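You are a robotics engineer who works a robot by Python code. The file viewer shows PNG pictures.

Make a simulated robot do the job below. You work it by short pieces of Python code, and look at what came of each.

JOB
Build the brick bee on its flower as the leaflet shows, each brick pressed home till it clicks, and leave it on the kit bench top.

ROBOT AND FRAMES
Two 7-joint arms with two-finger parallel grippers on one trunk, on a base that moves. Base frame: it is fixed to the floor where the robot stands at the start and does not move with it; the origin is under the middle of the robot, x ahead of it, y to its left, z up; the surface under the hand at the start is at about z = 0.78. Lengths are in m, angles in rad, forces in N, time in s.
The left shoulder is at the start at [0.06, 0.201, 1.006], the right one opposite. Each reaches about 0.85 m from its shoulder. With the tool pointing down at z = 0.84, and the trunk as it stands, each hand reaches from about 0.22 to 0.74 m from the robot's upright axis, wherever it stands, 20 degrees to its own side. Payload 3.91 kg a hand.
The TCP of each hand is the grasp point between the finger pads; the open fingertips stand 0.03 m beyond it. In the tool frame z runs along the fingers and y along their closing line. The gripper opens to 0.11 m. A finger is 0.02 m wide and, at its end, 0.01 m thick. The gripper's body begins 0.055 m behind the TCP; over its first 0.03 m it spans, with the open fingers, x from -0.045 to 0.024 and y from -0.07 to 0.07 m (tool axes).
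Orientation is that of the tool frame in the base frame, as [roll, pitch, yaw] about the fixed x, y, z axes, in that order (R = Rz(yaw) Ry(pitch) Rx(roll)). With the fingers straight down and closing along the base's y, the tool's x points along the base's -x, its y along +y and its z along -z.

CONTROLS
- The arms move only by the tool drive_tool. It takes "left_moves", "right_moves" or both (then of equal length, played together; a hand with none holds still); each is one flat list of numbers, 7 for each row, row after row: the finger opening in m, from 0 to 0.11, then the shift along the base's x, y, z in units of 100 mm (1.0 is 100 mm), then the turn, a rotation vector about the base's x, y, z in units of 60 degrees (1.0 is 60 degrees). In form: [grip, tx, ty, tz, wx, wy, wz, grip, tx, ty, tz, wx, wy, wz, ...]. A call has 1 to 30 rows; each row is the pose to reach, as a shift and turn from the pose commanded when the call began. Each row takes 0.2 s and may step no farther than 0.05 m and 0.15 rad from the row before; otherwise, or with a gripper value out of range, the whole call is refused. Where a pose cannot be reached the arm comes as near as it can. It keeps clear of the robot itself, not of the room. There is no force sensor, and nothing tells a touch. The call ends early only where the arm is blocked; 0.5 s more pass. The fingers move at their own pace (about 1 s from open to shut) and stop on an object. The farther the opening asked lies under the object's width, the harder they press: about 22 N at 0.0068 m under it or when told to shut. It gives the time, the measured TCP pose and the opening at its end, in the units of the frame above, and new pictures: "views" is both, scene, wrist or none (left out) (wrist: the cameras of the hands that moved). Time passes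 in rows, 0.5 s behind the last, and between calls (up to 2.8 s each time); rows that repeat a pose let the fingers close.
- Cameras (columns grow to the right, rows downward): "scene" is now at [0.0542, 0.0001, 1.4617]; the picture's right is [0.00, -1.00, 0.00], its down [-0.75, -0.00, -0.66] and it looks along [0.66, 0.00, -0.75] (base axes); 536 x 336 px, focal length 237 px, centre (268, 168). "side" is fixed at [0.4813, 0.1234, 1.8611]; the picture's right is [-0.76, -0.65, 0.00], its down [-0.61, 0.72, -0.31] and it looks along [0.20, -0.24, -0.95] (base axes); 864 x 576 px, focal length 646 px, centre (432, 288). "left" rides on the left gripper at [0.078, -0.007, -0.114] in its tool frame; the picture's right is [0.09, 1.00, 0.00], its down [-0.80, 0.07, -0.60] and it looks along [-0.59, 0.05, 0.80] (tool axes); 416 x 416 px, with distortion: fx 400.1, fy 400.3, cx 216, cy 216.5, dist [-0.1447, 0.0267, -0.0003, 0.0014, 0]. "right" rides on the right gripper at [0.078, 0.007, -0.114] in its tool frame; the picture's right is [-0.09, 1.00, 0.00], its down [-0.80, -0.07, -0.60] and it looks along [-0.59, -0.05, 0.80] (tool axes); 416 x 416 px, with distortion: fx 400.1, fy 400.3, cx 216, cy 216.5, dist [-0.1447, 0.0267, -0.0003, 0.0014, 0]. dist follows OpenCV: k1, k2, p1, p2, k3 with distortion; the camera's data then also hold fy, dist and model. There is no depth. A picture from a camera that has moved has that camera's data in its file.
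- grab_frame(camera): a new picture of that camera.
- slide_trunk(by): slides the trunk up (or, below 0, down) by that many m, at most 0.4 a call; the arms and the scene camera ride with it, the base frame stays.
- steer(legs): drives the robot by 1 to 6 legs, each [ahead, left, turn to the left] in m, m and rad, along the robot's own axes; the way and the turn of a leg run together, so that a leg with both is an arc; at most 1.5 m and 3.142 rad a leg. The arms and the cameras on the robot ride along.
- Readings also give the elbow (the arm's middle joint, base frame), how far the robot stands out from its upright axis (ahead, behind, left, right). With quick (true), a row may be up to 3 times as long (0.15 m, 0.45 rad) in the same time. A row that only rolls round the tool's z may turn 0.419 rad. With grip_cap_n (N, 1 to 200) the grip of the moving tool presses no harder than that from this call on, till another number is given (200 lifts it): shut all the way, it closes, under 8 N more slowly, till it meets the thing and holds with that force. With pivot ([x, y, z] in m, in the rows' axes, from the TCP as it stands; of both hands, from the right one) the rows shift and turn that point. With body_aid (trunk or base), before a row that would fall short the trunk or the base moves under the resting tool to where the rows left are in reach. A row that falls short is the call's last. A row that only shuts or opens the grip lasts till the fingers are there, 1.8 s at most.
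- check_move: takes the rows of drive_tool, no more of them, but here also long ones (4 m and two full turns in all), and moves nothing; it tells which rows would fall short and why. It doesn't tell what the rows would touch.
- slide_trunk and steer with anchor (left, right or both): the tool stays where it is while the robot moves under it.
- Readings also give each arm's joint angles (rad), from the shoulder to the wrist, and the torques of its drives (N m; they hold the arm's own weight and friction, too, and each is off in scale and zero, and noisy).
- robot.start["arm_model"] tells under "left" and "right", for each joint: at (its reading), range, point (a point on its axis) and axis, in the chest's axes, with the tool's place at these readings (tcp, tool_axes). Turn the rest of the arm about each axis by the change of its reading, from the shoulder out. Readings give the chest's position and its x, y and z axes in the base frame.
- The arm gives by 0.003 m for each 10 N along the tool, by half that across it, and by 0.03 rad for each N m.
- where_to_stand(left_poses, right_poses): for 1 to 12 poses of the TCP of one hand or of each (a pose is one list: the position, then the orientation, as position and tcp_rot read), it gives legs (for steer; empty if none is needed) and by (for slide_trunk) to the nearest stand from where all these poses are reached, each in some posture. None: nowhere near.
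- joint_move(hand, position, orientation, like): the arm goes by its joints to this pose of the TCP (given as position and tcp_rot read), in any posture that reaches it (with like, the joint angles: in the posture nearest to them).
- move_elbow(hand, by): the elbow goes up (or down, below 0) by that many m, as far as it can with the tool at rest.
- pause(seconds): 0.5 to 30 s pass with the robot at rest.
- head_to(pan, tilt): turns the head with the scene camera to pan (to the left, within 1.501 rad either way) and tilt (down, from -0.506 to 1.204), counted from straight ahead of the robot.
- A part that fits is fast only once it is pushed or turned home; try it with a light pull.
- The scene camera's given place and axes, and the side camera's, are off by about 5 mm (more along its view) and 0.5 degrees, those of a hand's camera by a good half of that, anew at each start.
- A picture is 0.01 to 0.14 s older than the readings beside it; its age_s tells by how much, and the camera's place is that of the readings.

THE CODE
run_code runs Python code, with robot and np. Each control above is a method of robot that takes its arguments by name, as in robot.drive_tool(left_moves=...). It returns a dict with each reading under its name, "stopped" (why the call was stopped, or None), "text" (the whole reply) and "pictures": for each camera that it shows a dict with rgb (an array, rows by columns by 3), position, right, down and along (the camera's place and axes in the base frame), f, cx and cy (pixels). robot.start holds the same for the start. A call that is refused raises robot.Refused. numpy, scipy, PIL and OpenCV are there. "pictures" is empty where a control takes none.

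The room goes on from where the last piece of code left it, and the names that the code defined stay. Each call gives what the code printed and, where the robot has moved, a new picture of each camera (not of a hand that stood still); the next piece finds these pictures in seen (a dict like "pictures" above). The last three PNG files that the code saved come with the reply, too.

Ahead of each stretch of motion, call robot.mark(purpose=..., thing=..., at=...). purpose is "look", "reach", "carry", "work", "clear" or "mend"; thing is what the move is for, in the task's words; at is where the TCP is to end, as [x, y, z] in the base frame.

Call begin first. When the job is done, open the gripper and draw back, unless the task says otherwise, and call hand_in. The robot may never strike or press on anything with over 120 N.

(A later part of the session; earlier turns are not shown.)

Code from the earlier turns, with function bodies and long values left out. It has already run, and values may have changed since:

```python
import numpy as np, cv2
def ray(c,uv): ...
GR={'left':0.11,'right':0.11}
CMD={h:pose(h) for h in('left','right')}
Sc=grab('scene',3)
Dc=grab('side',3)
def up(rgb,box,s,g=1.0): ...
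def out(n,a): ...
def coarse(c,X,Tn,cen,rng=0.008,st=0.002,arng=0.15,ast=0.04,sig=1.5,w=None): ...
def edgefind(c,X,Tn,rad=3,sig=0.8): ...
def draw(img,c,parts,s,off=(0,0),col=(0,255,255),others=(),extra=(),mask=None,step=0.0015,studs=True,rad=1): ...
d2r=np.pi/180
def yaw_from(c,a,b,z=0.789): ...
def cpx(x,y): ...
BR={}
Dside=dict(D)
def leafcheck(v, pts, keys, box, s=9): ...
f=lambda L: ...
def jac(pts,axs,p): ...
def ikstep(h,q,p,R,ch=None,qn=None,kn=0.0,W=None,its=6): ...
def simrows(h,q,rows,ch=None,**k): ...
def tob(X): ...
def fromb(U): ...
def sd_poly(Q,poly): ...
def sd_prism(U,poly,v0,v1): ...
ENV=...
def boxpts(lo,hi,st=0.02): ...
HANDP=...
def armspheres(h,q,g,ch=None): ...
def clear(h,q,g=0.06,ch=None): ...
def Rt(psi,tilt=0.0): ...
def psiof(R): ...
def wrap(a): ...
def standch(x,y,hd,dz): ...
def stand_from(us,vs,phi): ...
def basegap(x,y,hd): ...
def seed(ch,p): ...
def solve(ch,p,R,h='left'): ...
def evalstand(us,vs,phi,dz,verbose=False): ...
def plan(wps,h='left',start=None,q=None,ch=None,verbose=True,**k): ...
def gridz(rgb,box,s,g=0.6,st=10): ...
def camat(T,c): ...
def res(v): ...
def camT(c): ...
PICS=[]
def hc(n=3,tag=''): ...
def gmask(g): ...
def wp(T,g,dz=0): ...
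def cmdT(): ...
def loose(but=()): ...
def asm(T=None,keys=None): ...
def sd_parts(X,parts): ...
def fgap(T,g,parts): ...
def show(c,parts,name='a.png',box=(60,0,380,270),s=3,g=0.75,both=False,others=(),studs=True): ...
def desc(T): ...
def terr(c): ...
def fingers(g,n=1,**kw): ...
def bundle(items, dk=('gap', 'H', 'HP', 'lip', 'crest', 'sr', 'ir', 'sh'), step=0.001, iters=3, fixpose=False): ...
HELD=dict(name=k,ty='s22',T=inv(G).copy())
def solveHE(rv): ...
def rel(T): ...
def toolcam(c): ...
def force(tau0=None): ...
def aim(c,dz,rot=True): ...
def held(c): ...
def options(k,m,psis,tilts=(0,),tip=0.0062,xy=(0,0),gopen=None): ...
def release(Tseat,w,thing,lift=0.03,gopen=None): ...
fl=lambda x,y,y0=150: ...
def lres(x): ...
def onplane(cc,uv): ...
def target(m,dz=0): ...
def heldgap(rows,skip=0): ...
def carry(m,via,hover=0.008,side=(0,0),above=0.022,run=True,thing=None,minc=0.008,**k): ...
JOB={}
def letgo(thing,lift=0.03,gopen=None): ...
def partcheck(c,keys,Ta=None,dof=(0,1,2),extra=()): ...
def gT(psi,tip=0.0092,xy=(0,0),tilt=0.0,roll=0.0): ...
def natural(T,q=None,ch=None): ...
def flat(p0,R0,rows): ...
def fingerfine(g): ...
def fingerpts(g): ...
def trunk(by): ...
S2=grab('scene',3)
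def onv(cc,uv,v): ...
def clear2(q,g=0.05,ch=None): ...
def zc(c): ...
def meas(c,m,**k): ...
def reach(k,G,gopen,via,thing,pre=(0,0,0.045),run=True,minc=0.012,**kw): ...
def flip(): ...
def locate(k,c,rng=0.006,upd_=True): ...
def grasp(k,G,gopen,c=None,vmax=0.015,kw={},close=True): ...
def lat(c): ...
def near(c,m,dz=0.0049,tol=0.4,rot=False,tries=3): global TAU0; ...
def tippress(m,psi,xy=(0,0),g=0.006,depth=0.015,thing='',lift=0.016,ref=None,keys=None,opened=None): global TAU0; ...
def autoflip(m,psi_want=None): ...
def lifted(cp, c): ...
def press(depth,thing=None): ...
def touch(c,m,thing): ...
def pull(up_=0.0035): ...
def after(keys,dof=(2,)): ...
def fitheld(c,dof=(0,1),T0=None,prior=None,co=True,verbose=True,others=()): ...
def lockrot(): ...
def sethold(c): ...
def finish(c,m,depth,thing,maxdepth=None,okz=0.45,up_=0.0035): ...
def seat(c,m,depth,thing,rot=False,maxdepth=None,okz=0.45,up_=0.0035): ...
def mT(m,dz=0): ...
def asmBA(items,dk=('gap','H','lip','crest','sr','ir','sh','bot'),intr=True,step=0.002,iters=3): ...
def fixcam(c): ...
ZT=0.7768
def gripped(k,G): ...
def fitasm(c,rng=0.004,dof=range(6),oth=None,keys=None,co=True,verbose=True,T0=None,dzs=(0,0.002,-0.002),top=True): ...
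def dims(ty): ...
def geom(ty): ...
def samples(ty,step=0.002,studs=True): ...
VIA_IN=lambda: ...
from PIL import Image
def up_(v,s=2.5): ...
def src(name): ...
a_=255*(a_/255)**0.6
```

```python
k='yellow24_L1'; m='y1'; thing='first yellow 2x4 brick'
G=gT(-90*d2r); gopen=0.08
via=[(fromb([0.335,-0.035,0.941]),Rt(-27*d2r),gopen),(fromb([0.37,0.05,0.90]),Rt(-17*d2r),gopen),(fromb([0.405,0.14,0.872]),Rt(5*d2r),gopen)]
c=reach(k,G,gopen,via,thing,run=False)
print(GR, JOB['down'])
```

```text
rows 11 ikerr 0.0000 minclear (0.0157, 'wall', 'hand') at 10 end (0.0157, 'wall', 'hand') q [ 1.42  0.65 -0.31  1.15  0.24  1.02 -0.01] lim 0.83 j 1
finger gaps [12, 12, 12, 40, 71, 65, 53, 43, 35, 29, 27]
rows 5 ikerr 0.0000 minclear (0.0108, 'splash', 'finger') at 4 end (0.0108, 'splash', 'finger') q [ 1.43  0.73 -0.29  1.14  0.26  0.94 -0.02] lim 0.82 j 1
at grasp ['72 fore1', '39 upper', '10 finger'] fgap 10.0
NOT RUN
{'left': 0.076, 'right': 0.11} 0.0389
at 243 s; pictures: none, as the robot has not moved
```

```python
c=reach(k,G,gopen,via,thing)
show(c,[BR[k]] if False else [(BR[k][0],BR[k][1])],'a.png',both=True)
```

```text
rows 11 ikerr 0.0000 minclear (0.0157, 'wall', 'hand') at 10 end (0.0157, 'wall', 'hand') q [ 1.42  0.65 -0.31  1.15  0.24  1.02 -0.01] lim 0.83 j 1
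finger gaps [12, 12, 12, 40, 71, 65, 53, 43, 35, 29, 27]
rows 5 ikerr 0.0000 minclear (0.0108, 'splash', 'finger') at 4 end (0.0108, 'splash', 'finger') q [ 1.43  0.73 -0.29  1.14  0.26  0.94 -0.02] lim 0.82 j 1
at grasp ['72 fore1', '39 upper', '10 finger'] fgap 10.0
dq [-0.01  0.   -0.02 -0.    0.01  0.01 -0.01] chest z 1.0457
(array([ 0. , -1.2, -0.3]), array([ 0.18,  0.12, -0.21]))
yellow24_L1 moved [0.1 0.2] -0.2 (0.8949 0.1459 0.7768 | 105.46) n 435 rms 0.26 inl 0.93 | z free (0.8947 0.1458 0.7774 | 105.47) 0.21 0.92 sdz 0.13
rows 5 ikerr 0.0000 minclear (0.011, 'splash', 'finger') at 4 end (0.011, 'splash', 'finger') q [ 1.43  0.74 -0.3   1.14  0.27  0.95 -0.03] lim 0.83 j 1
at grasp ['71 fore1', '40 upper', '10 finger'] fgap 9.7
at 246 s; pictures: scene, left, side, a.png
```

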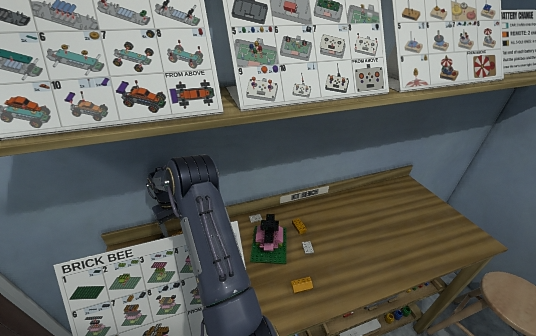

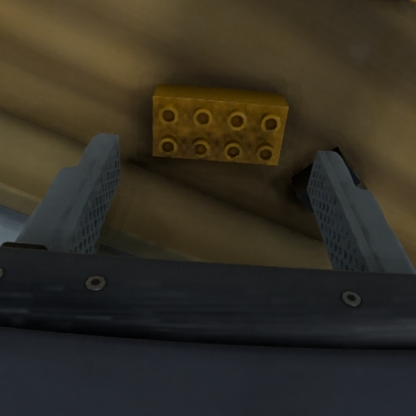

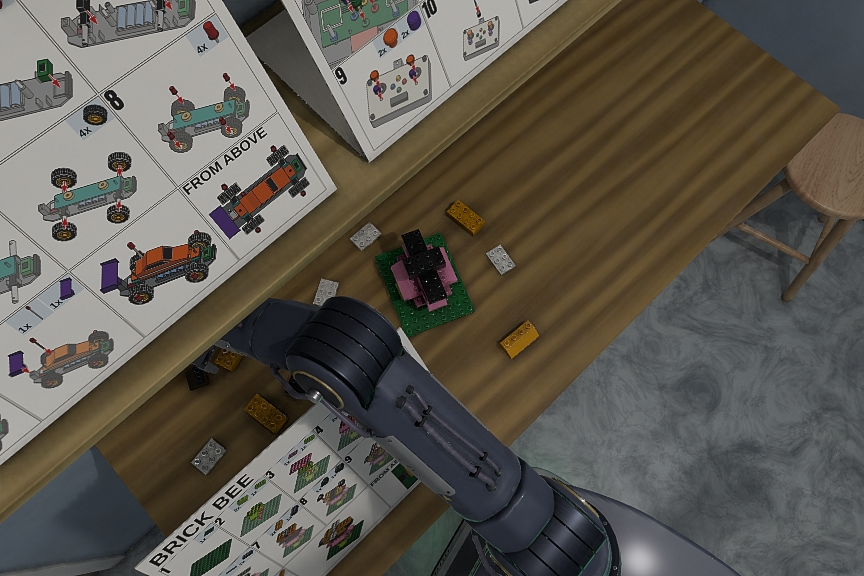

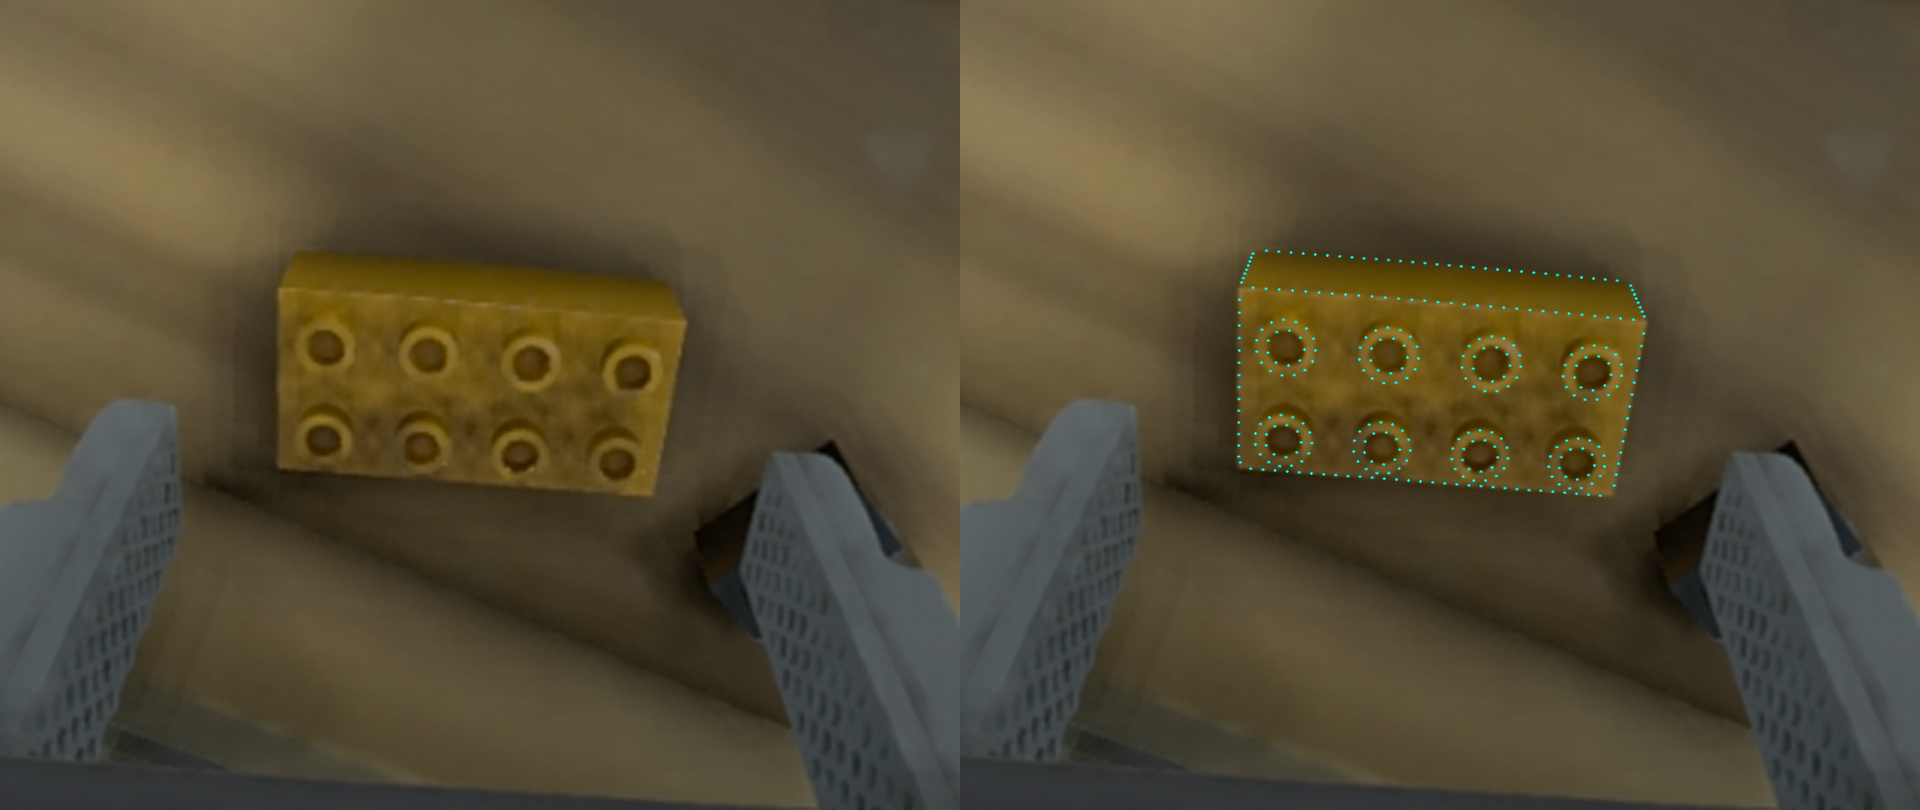

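```python
cpre=c
c=grasp(k,G,gopen)
cgr=PICS[-1]
a_=np.hstack([up(cpre['rgb'],(0,120,208,280),4,0.6),up(cgr['rgb'],(0,120,208,280),4,0.6)])
out('a.png',a_)
```

```text
width 0.0627 terr (array([0.9, 1.7, 0.8]), array([ 0.18, -0.12,  0.09]))
planned [ 0.   0.  39.2] seen [ 0.11  0.11 40.13] rms 0.27 inl 0.92 [0.08 0.03 0.14 0.14] table z 0.7774
held [-0.19 -0.01 40.17] rot [ 0.36 -0.84  0.18] n 591 rms 0.20 inl 0.95 sd [0.07 0.06 0.1  0.31 0.19 0.18]
at 249 s; pictures: scene, left, side, a.png
```

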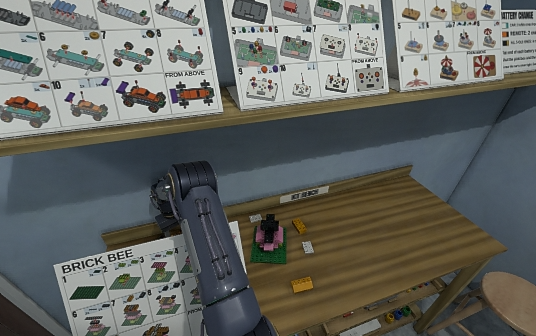

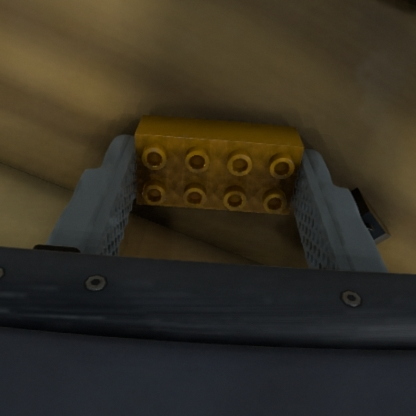

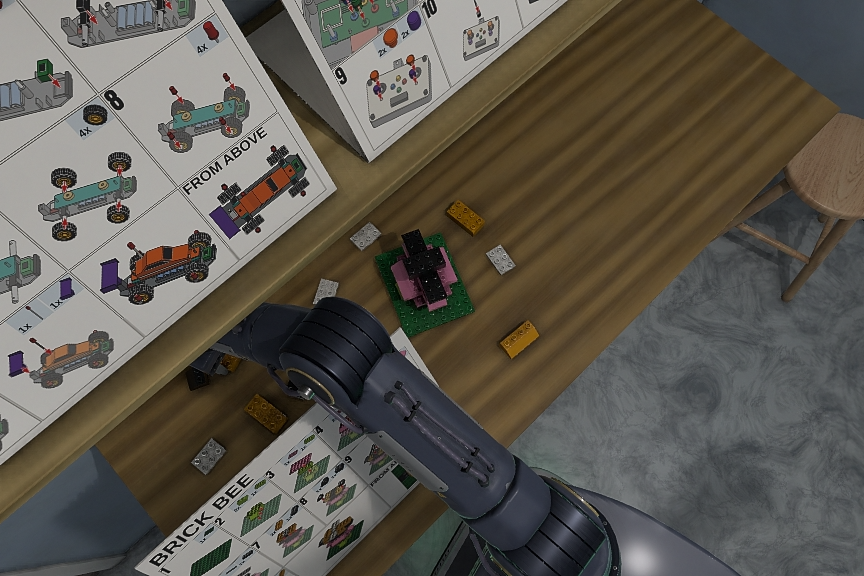

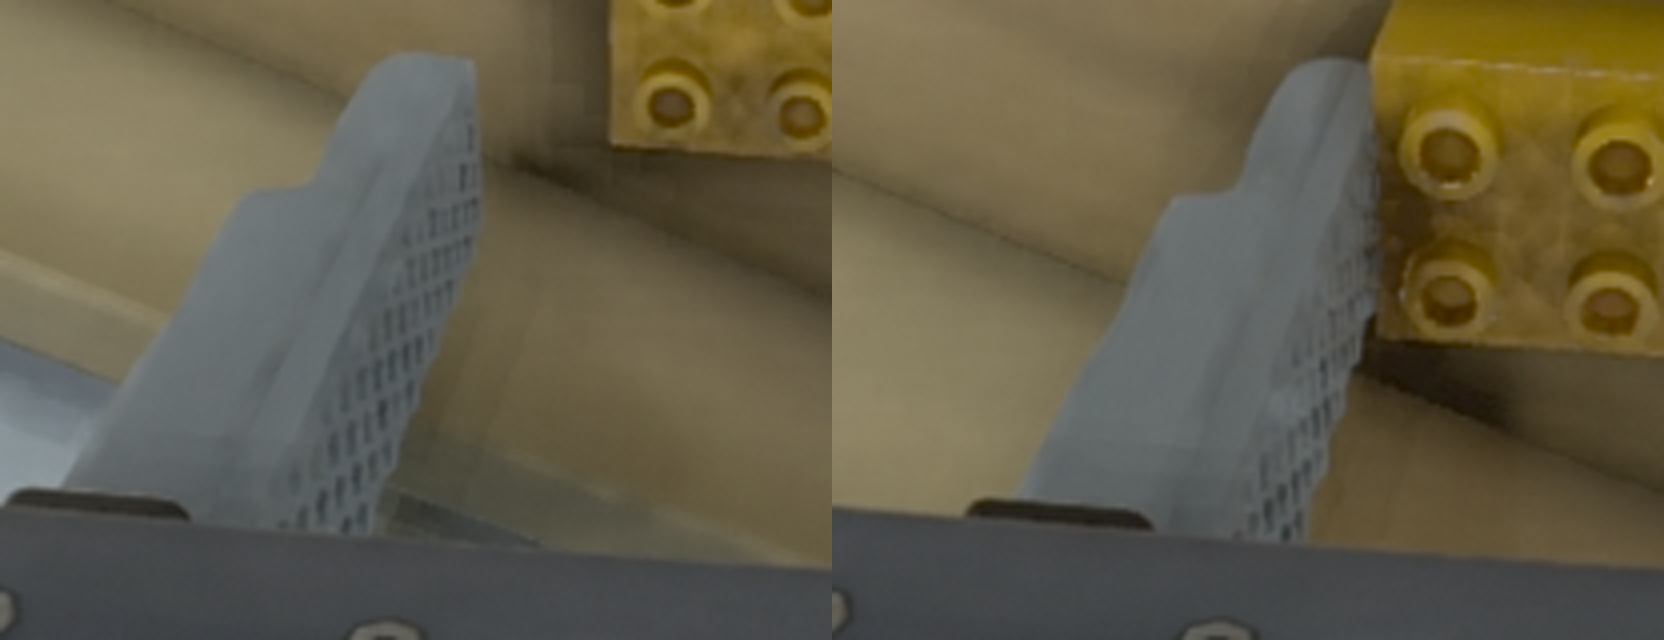

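```python
import types
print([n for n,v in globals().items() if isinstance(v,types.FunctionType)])
print([k_ for k_ in cpre.keys() if isinstance(k_,str)])
```

```text
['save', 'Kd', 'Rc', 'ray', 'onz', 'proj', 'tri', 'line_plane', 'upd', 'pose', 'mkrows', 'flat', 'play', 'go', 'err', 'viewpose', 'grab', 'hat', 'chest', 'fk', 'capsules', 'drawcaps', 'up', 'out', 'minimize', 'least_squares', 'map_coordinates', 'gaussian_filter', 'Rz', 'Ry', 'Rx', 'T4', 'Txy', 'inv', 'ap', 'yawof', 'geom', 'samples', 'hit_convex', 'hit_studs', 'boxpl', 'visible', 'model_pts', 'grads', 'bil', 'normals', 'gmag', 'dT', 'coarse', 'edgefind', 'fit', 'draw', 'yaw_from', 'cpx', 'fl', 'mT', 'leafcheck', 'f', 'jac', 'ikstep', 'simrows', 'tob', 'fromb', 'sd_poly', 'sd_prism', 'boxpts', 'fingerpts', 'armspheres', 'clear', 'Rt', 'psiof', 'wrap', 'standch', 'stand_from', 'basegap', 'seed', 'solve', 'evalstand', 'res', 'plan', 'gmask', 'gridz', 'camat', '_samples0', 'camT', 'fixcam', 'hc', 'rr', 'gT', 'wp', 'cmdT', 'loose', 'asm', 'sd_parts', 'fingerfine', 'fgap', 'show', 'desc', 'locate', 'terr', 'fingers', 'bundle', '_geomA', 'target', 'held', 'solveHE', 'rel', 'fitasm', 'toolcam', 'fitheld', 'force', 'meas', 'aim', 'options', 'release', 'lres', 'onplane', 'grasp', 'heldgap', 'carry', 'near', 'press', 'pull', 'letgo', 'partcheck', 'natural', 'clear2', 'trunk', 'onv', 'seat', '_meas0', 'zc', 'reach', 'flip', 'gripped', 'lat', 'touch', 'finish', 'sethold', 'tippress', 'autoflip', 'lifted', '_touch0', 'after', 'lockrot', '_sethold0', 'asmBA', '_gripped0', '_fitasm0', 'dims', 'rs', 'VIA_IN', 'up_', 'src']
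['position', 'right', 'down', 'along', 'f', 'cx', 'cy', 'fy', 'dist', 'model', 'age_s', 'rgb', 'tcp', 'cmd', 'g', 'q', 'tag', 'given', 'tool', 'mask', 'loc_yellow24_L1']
at 249 s; pictures: none, as the robot has not moved
```

```python
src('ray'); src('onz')
def P4(x,y): return (x/4-0.375,120+y/4-0.375)
def rb(c,x,y):
    d=ray(c,*P4(x,y)) if ray.__code__.co_argcount==3 else ray(c,P4(x,y))
    o=np.array(c['position']); return tob(o), tob(o+np.array(d).ravel())-tob(o)
for x,y in [(300,85),(800,290),(130,5)]:
    o,d=rb(cpre,x,y); print('bottom',(o+d*(ZT-o[2])/d[2]).round(4))
for x,y in [(0,250),(160,315),(600,485)]:
    o,d=rb(cpre,x,y); print('topfront',(o+d*(0.475-o[0])/d[0]).round(4))
for zt in (0.817,0.822,0.827):
  for x,y in [(0,335),(110,378),(390,485),(540,545)]:
    o,d=rb(cpre,x,y); print('topback',zt,(o+d*(zt-o[2])/d[2]).round(4))
```

```text
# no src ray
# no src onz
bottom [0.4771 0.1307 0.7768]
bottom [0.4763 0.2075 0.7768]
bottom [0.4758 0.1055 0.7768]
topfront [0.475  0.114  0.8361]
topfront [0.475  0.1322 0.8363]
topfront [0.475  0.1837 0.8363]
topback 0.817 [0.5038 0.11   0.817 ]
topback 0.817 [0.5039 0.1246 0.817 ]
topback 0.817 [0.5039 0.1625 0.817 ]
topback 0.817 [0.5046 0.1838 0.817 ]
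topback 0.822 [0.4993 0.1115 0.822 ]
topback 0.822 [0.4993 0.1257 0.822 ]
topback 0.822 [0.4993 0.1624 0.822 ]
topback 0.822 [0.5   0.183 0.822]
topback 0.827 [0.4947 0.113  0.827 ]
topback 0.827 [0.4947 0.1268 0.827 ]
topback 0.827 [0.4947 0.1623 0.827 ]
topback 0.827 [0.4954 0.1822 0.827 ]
at 249 s; pictures: none, as the robot has not moved
```

```python
ENV['wall']=(np.array([[0.487,0],[0.7,0],[0.7,2],[0.487,2]],float),-3,3)
ENV['splash']=(np.array([[0.4755,0.77],[0.52,0.77],[0.52,0.837],[0.4755,0.837]],float),-1.0,0.46)
autoflip(m,-28*d2r)
p0=tob(CMD['left'][0]); print(p0)
via=[(fromb(p0+[-0.012,-0.004,0.03]),CMD['left'][1],0),(fromb([0.39,0.11,0.872]),Rt(0*d2r),0),(fromb([0.36,0.02,0.915]),Rt(-20*d2r),0),(fromb([0.325,-0.055,0.948]),Rt(-27*d2r),0)]
c=carry(m,via,side=(-0.005,0),above=0.024,thing=thing,minc=0.001,run=False)
```

```text
place at psi -28
[0.4292 0.1968 0.8168]
rows 14 ikerr 0.0000 minclear (0.0098, 'wall', 'hand') 0 q [ 0.68  0.25 -0.18  1.81 -0.25  0.84  0.25] lim 0.84 gaps [23, 41, 39, 35, 51, 68, 77, 48, 28, 11, 11, 10, 6, 4]
NOT RUN
at 249 s; pictures: none, as the robot has not moved
```

```python
c=carry(m,via,side=(-0.005,0),above=0.024,thing=thing,minc=0.005)
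c=sethold(c)
```

```text
rows 14 ikerr 0.0000 minclear (0.0098, 'wall', 'hand') 0 q [ 0.68  0.25 -0.18  1.81 -0.25  0.84  0.25] lim 0.84 gaps [23, 41, 39, 35, 51, 68, 77, 48, 28, 11, 11, 10, 6, 4]
dq [-0.01 -0.   -0.01  0.    0.    0.   -0.01]
asm (0.7269 -0.1521 0.7762 | -27.87) tilt [ 0.1  -0.39] n 1734 rms 0.22 inl 0.89 sd [0.03 0.02 0.08 0.04 0.05 0.04]
  top refit ([0.02, -0.01, -0.01], 797, 0.9)
held [ 0.81  0.05 38.97] rot [ 0.    0.   -0.03] n 590 rms 0.28 inl 0.80 sd [0.1  0.04 0.19 0.14]
hover y1 off [ 0.67  5.7   8.7  -0.15  0.18  0.08] inhand [ 0.8  0.1 39. ] asm (0.7269 -0.1522 0.7762 | -27.87) (1734, np.float64(0.22), 0.89) g 0.0627
hover y1 off [ 0.67  5.47  8.27 -0.15  0.18  0.08] inhand [ 0.6  0.1 39.4] asm (0.7269 -0.1522 0.7762 | -27.87) (1732, np.float64(0.22), 0.89) g 0.0627
at 252 s; pictures: scene, left, side
```

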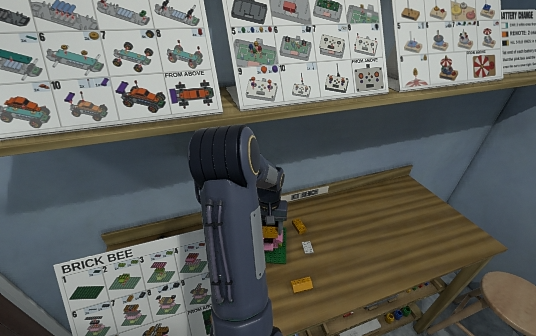

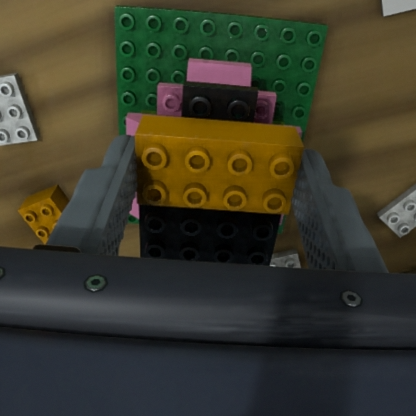

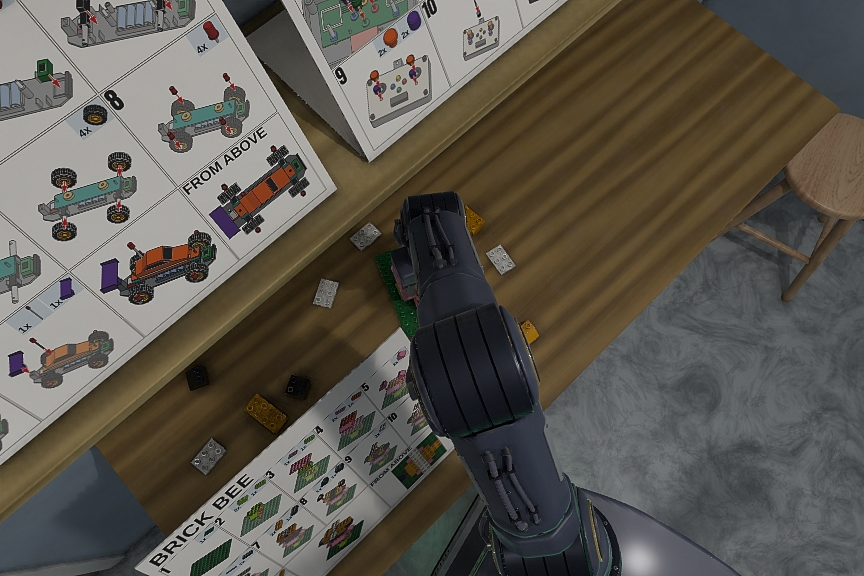

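```python
for cc_ in (cgr,c):
    for dof in [(0,1,2),(0,1,2,5),range(6)]:
        r_=fitheld(cc_,dof=dof)
box=(115,95,325,235)
a1=up(cgr['rgb'],box,4,0.75); a2=up(c['rgb'],box,4,0.75)
b1=a1.copy(); b2=a2.copy()
draw(b1,cgr,[(HELD['type'] if 'type' in HELD else 'b24',cgr['tool']@HELD['T'])],4,box[:2],mask=cgr.get('mask'),step=0.002,studs=True,rad=0.8)
draw(b2,c,[('b24',c['tool']@HELD['T'])],4,box[:2],mask=c.get('mask'),step=0.002,studs=True,rad=0.8)
out('a.png',np.vstack([np.hstack([a1,b1]),np.hstack([a2,b2])]))
print({k_:(np.round(v[:3,3]*1e3,2) if isinstance(v,np.ndarray) and v.shape==(4,4) else v) for k_,v in HELD.items() if not isinstance(v,dict)})
```

```text
held [ 0.1   0.11 40.13] rot [0. 0. 0.] n 590 rms 0.27 inl 0.92 sd [0.08 0.03 0.14]
held [ 0.11  0.11 40.13] rot [0.   0.   0.03] n 590 rms 0.27 inl 0.92 sd [0.08 0.03 0.14 0.14]
held [-0.19 -0.01 40.17] rot [ 0.36 -0.84  0.22] n 591 rms 0.20 inl 0.95 sd [0.07 0.06 0.1  0.31 0.19 0.18]
held [ 0.81  0.05 38.97] rot [0. 0. 0.] n 588 rms 0.28 inl 0.80 sd [0.1  0.04 0.19]
held [ 0.82  0.05 38.95] rot [ 0.    0.   -0.01] n 589 rms 0.27 inl 0.80 sd [0.1  0.04 0.18 0.14]
held [-0.9   0.19 40.82] rot [-0.1  -1.82 -0.08] n 591 rms 0.22 inl 0.84 sd [0.08 0.06 0.11 0.3  0.23 0.19]
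{'name': 'yellow24_L1', 'ty': 'b24', 'T': array([ 0.57,  0.07, 39.4 ]), 'G': array([ 0. ,  0. , 39.2]), 'zs': [np.float64(0.040125978994519654), np.float64(0.03896685575682675)], 'lock': False}
at 252 s; pictures: a.png
```

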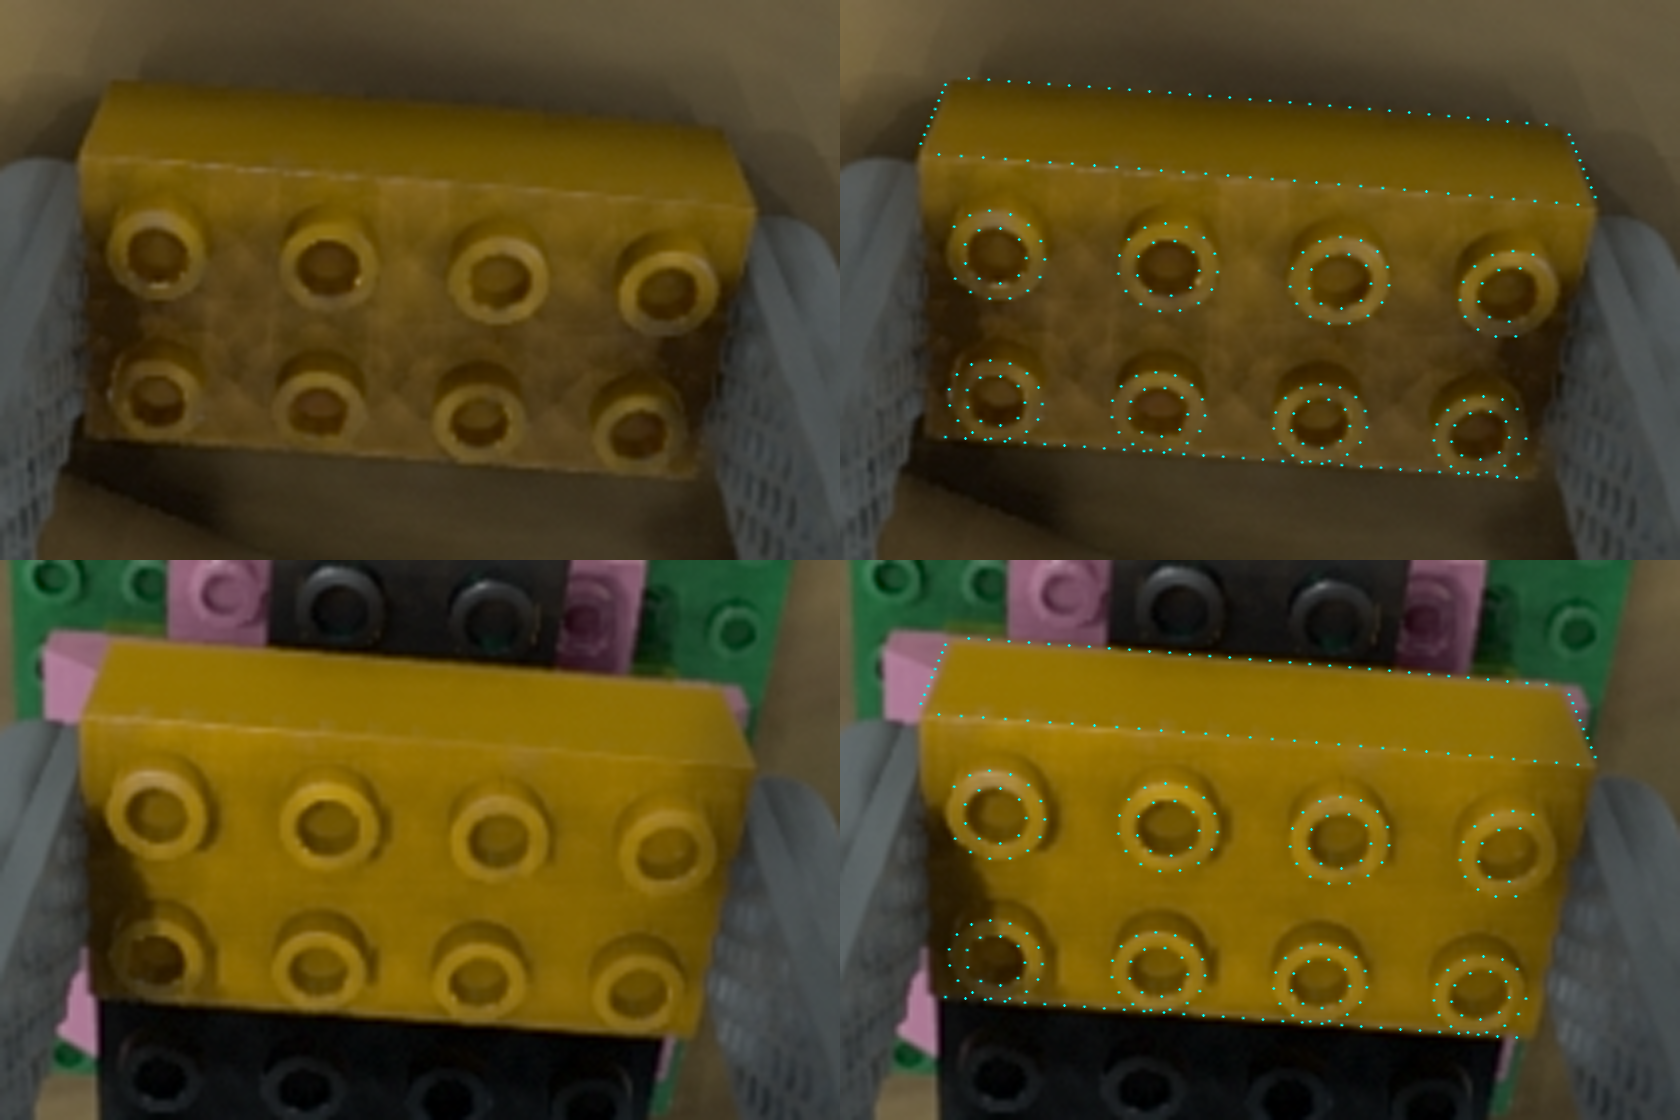

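```python
Th=HELD['T'].copy(); Th[0,3]=0.00015; Th[2,3]=0.0400; HELD['T']=Th; HELD['zs']=[0.040,0.040]
c=meas(c,m)
c,ok=seat(c,m,0.008,thing)
print('ok',ok)
```

```text
hover y1 off [ 0.7   5.16  7.67 -0.15  0.18  0.06] inhand [ 0.3  0.1 40. ] asm (0.7269 -0.1522 0.7762 | -27.87) (1734, np.float64(0.22), 0.89) g 0.0627
near y1 off [-0.18 -0.19  4.95 -0.25  0.18 -0.05] inhand [ 0.2  0.1 40. ] asm (0.7257 -0.1516 0.7769 | -27.95) (1665, np.float64(0.21), 0.88) g 0.0627
touch y1 off [ 0.04 -0.16  3.   -0.2   0.08 -0.02] inhand [ 0.2  0.1 40. ] asm (0.7257 -0.1514 0.7763 | -27.92) (1634, np.float64(0.22), 0.89) g 0.0627
  F [-0.2  2.2  3. ] zc 3.28
press y1 off [ 0.04 -0.12 -0.44 -0.33  0.1   0.02] inhand [ 0.3  0.1 40. ] asm (0.7281 -0.1525 0.7763 | -27.90) (1641, np.float64(0.21), 0.86) g 0.0627
  zc -0.22  tool over seat 39.56
  depth 0.008 F [-1.1  2.2 16.9] travel since touch 3.44
pull y1 off [ 0.05 -0.12 -0.39 -0.29  0.09  0.02] inhand [ 0.2  0.1 40. ] asm (0.7255 -0.1536 0.7786 | -27.77) (1641, np.float64(0.22), 0.85) g 0.0627
  zc -0.17  tool over seat 39.61
  hand rose over the bench [-0.5 -0.1  3.8] 0.97 holds
ok True
at 256 s; pictures: scene, left, side
```

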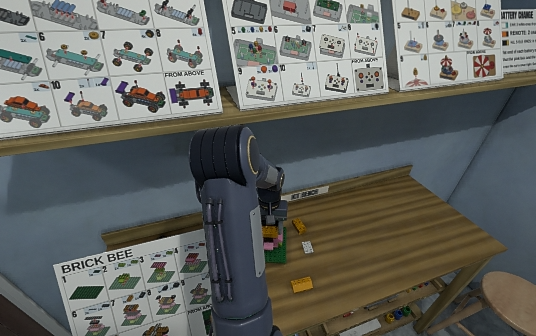

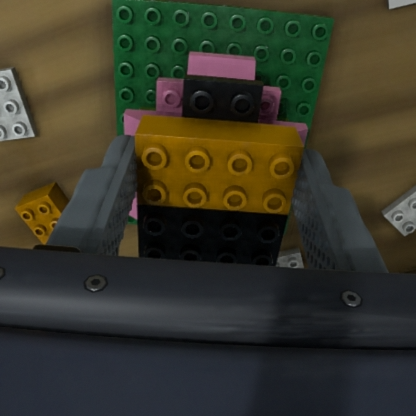

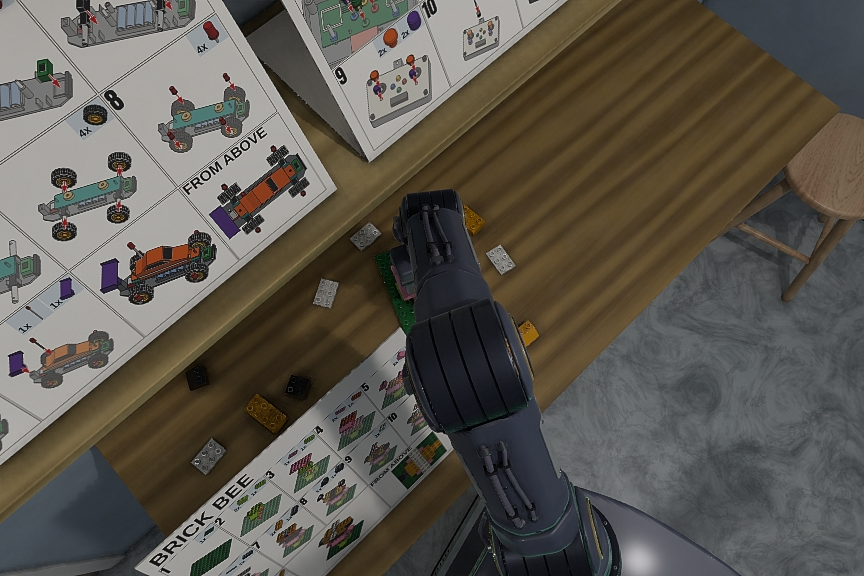

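```python
letgo(thing,lift=0.03,gopen=0.078)
r_=after(['y1','k1'],dof=(0,1,2))
k='yellow24_L2'; m='y2'; thing='second yellow 2x4 brick'
G=gT(90*d2r); gopen=0.078
via=[(fromb([0.335,-0.035,0.943]),Rt(-30*d2r),gopen),(fromb([0.355,0.05,0.905]),Rt(-50*d2r),gopen),(fromb([0.335,0.15,0.872]),Rt(-74*d2r),gopen)]
c=reach(k,G,gopen,via,thing,run=False)
```

```text
asm (0.7269 -0.1524 0.7761 | -27.62) tilt [ 0.02 -0.39] n 1733 rms 0.21 inl 0.85 sd [0.03 0.02 0.08 0.04 0.05 0.03]
  top refit ([0.01, -0.01, 0.01], 885, 0.81)
   y1 [ 0.22 -0.77 -2.03  0.    0.    0.  ] n 640 rms 0.35 inl 0.79 [0.1  0.06 0.23]
   k1 [ 0.06  0.15 -0.43  0.    0.    0.  ] n 560 rms 0.30 inl 0.85 [0.13 0.07 0.21]
   y1 [ 0.2  -1.69 -2.19 -2.33  0.15 -0.09] n 636 rms 0.22 inl 0.88 [0.08 0.06 0.12 0.33 0.33 0.18]
   k1 [-0.   -0.4  -0.61 -1.28  0.24 -0.09] n 562 rms 0.25 inl 0.81 [0.16 0.1  0.18 0.47 0.43 0.3 ]
rows 12 ikerr 0.0000 minclear (0.0102, 'leaflet', 'hand') at 1 end (0.0451, 'leaflet', 'fore2') q [ 1.72  0.4  -0.03  1.65  0.1   0.75 -1.86] lim 0.54 j 1
finger gaps [13, 13, 11, 38, 61, 75, 62, 48, 39, 33, 29, 27]
rows 5 ikerr 0.0000 minclear (0.0071, 'foot', 'finger') at 4 end (0.0071, 'foot', 'finger') q [ 1.71  0.5  -0.02  1.65  0.11  0.65 -1.87] lim 0.54 j 1
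at grasp ['23 fore2', '46 elbow', '100 hand'] fgap 41.2
NOT RUN
at 258 s; pictures: scene, left, side
```

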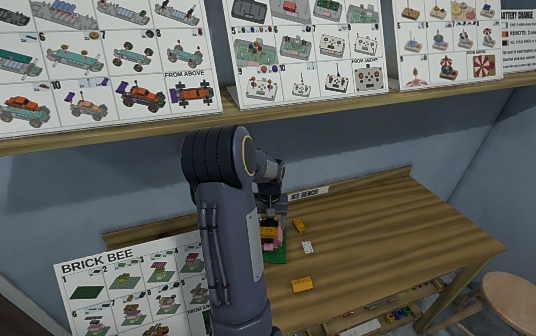

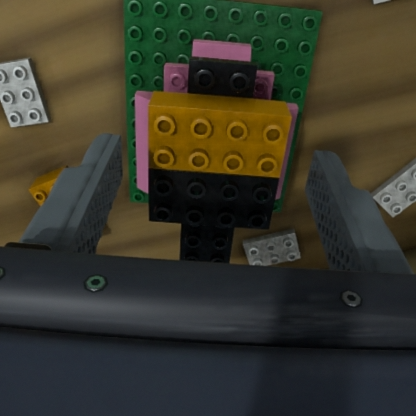

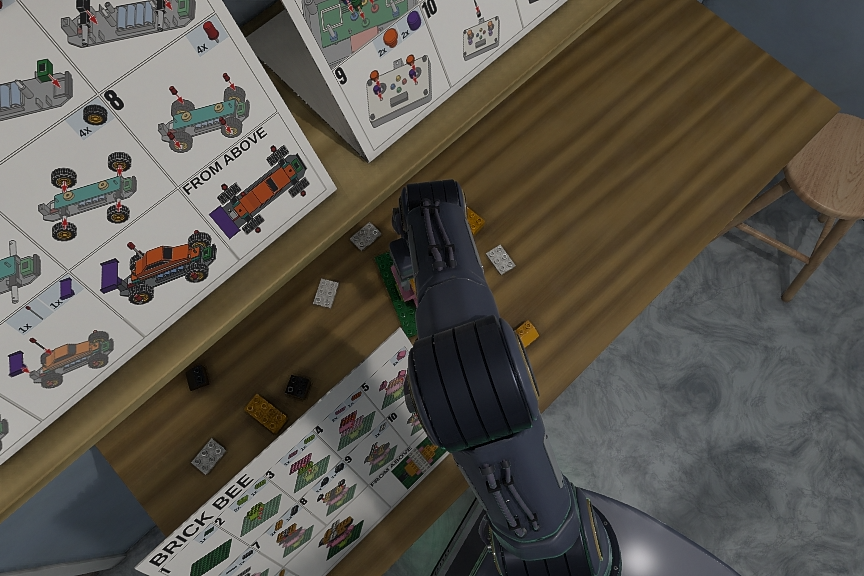

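```python
via=[(fromb([0.34,-0.06,0.943]),Rt(-28*d2r),gopen),(fromb([0.36,0.04,0.908]),Rt(-48*d2r),gopen),(fromb([0.338,0.145,0.872]),Rt(-74*d2r),gopen)]
c=reach(k,G,gopen,via,thing,minc=0.015)
if c is not None: show(c,[(BR[k][0],BR[k][1])],'a.png',both=True)
```

```text
rows 12 ikerr 0.0000 minclear (0.0197, 'shelf', 'fore2') at 2 end (0.045, 'leaflet', 'fore2') q [ 1.73  0.4  -0.01  1.65  0.09  0.75 -1.85] lim 0.52 j 1
finger gaps [13, 13, 9, 34, 60, 79, 63, 48, 38, 33, 29, 27]
rows 5 ikerr 0.0000 minclear (0.0071, 'foot', 'finger') at 4 end (0.0071, 'foot', 'finger') q [ 1.73  0.5  -0.01  1.65  0.1   0.65 -1.86] lim 0.52 j 1
at grasp ['23 fore2', '47 elbow', '100 hand'] fgap 41.2
dq [ 0.02  0.    0.02 -0.01 -0.01  0.01 -0.  ] chest z 1.0459
(array([2. , 0.4, 0. ]), array([-0.19,  0.15, -0.08]))
yellow24_L2 moved [ 1.1 -1.9] -0.3 (0.7782 0.1864 0.7768 | -175.89) n 435 rms 0.21 inl 0.92 | z free (0.7782 0.1863 0.7765 | -175.90) 0.18 0.93 sdz 0.11
rows 5 ikerr 0.0000 minclear (0.0084, 'foot', 'finger') at 4 end (0.0084, 'foot', 'finger') q [ 1.73  0.5   0.01  1.65  0.08  0.65 -1.84] lim 0.51 j 1
at grasp ['24 fore2', '48 elbow', '99 hand'] fgap 39.9
at 261 s; pictures: scene, left, side, a.png
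```

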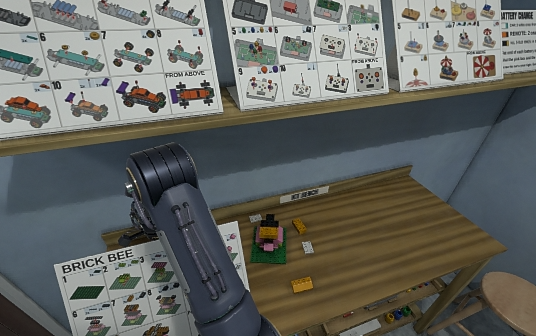

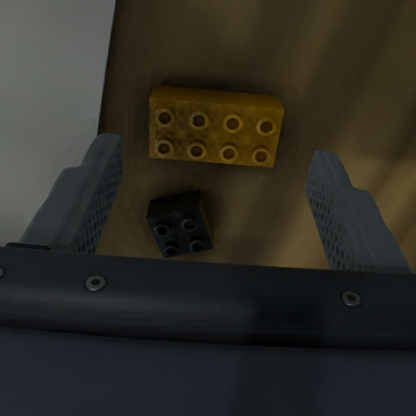

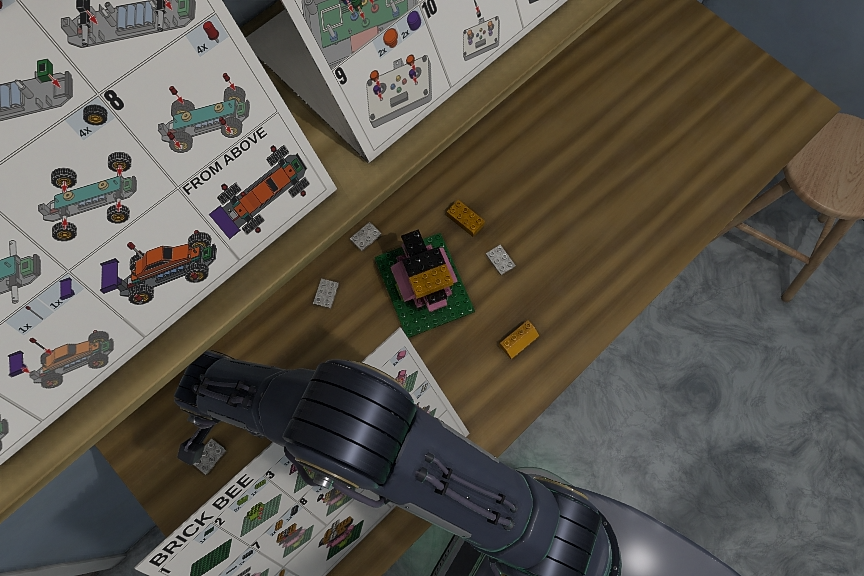

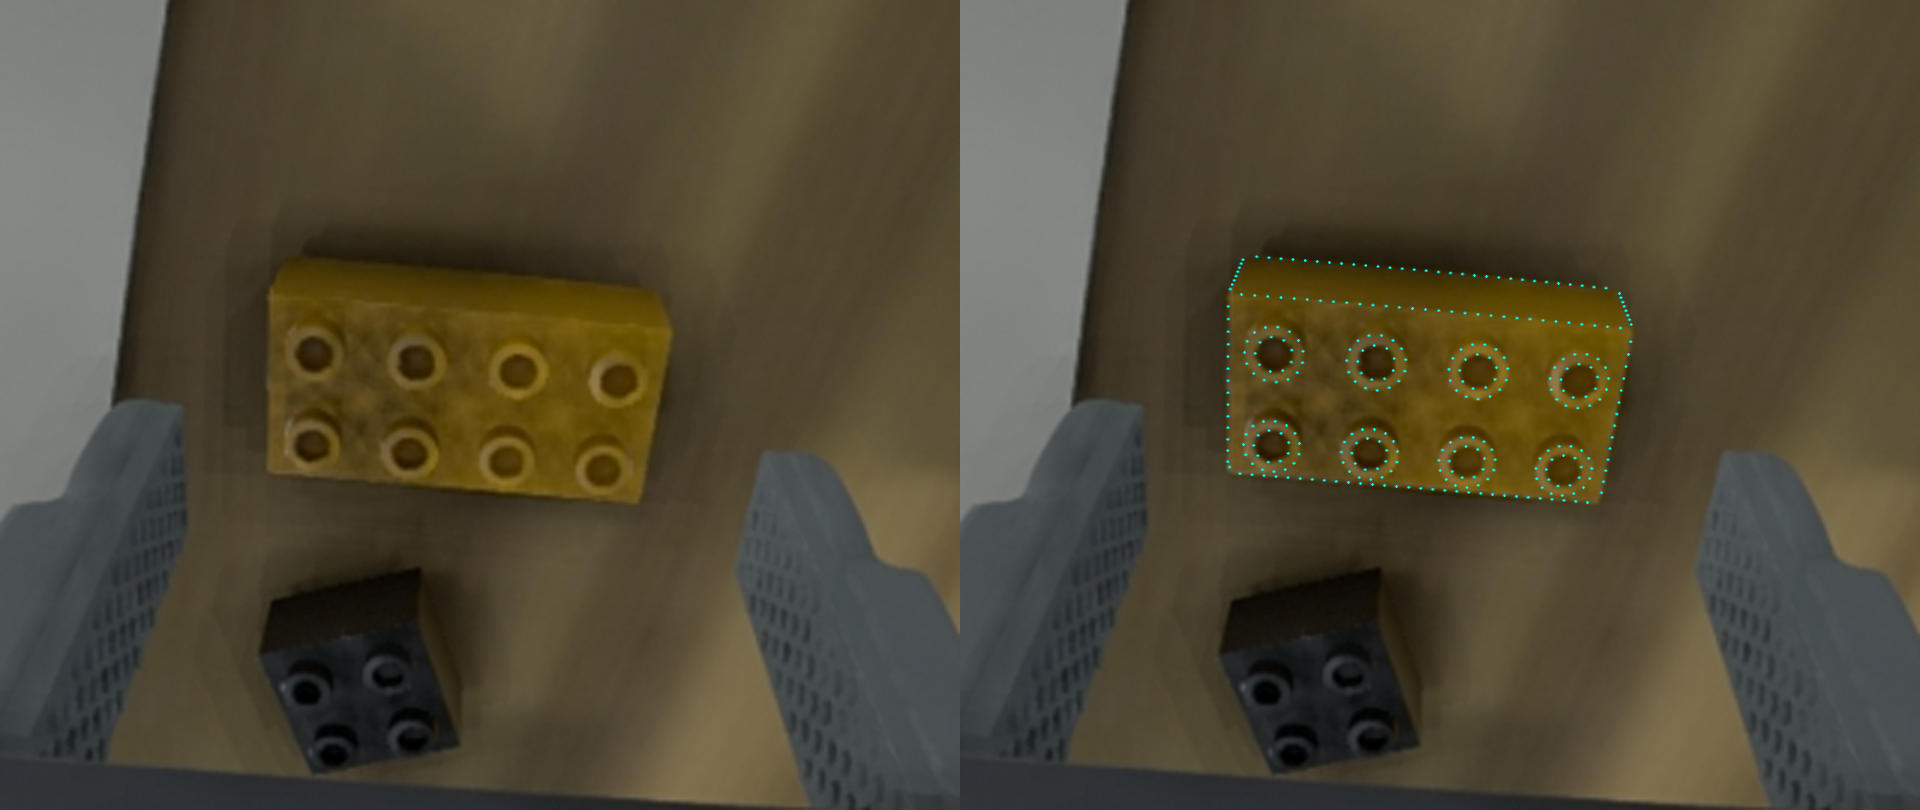

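```python
locate('black22',c)
c=grasp(k,G,gopen,c=c)
cgr=PICS[-1]
autoflip(m,-28*d2r)
p0=tob(CMD['left'][0]); print(p0)
via=[(fromb(p0+[0.006,0.0,0.035]),CMD['left'][1],0),(fromb([0.345,0.14,0.868]),Rt(-70*d2r),0),(fromb([0.372,0.03,0.905]),Rt(-42*d2r),0),(fromb([0.355,-0.06,0.940]),Rt(-28*d2r),0)]
c=carry(m,via,side=(0.005,0),above=0.018,thing=thing,minc=0.005,run=False)
```

```text
black22 moved [ 1.6 -1.6] -0.9 (0.7690 0.1216 0.7768 | 114.09) n 246 rms 0.27 inl 0.80 | z free (0.7690 0.1220 0.7773 | 114.08) 0.23 0.83 sdz 0.32
width 0.0628 terr (array([-0.1,  1.4, -0.6]), array([-0.07,  0.35,  0.17]))
planned [ 0.   0.  39.2] seen [-0.27  0.05 39.42] rms 0.21 inl 0.92 [0.06 0.02 0.1  0.11] table z 0.7757
held [-0.42  0.1  39.46] rot [-0.15 -0.41 -0.09] n 583 rms 0.19 inl 0.93 sd [0.07 0.06 0.09 0.3  0.19 0.18]
place at psi -28
[0.307  0.2222 0.8158]
rows 15 ikerr 0.0000 minclear (0.0163, 'shelf', 'fore2') 10 q [ 0.7   0.42 -0.2   1.51 -0.17  0.95  0.16] lim 0.52 gaps [23, 16, 21, 27, 36, 49, 67, 76, 62, 38, 13, 6, 8, 6, 4]
NOT RUN
at 264 s; pictures: scene, left, side
```

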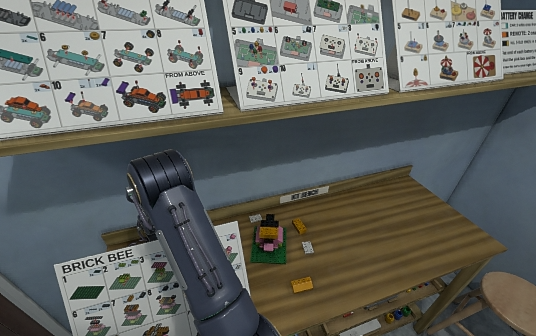

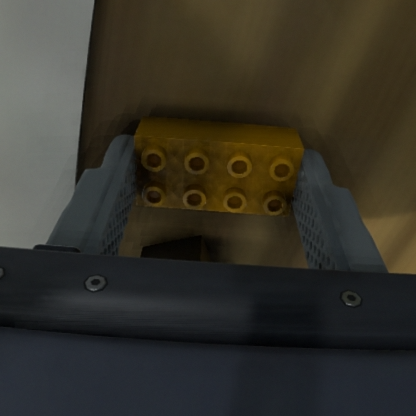

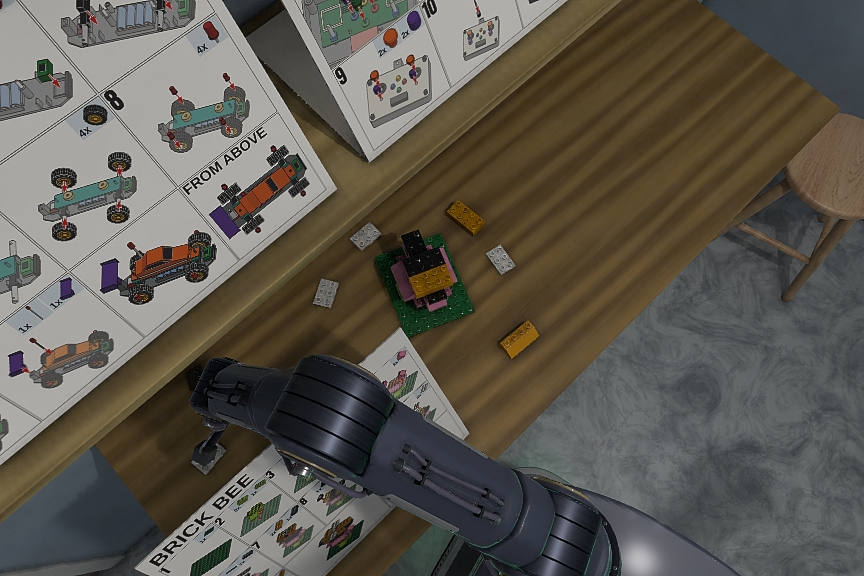

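```python
via[-1]=(fromb([0.362,-0.075,0.938]),Rt(-28*d2r),0)
c=carry(m,via,side=(0.005,0),above=0.016,thing=thing,minc=0.012)
if c is not None:
    Th=HELD['T'].copy(); Th[2,3]=0.0394; Th[0,3]=-0.00027; HELD['T']=Th; HELD['zs']=[0.0394]*2
    c=meas(c,m)
```

```text
rows 15 ikerr 0.0000 minclear (0.0168, 'shelf', 'fore2') 11 q [ 0.69  0.42 -0.21  1.51 -0.17  0.95  0.16] lim 0.52 gaps [23, 16, 21, 27, 36, 49, 66, 75, 62, 39, 14, 12, 8, 6, 4]
dq [-0.   -0.01 -0.01  0.01  0.01 -0.   -0.01]
asm (0.7257 -0.1518 0.7771 | -27.85) tilt [-0.11 -0.24] n 862 rms 0.20 inl 0.84 sd [0.05 0.03 0.06 0.04 0.07 0.06]
  top refit ([0.0, 0.0, -0.0], 950, 0.85)
held [-0.2   0.05 39.43] rot [0.   0.   0.09] n 583 rms 0.21 inl 0.85 sd [0.06 0.02 0.1  0.1 ]
hover y2 off [ 1.54 -4.08  7.86  0.08  0.43  0.26] inhand [-0.2  0.1 39.4] asm (0.7257 -0.1518 0.7771 | -27.85) (862, np.float64(0.2), 0.84) g 0.0628
hover y2 off [ 1.54 -4.07  7.89  0.08  0.43  0.26] inhand [-0.2  0.1 39.4] asm (0.7257 -0.1518 0.7771 | -27.85) (862, np.float64(0.2), 0.84) g 0.0628
at 267 s; pictures: scene, left, side
```

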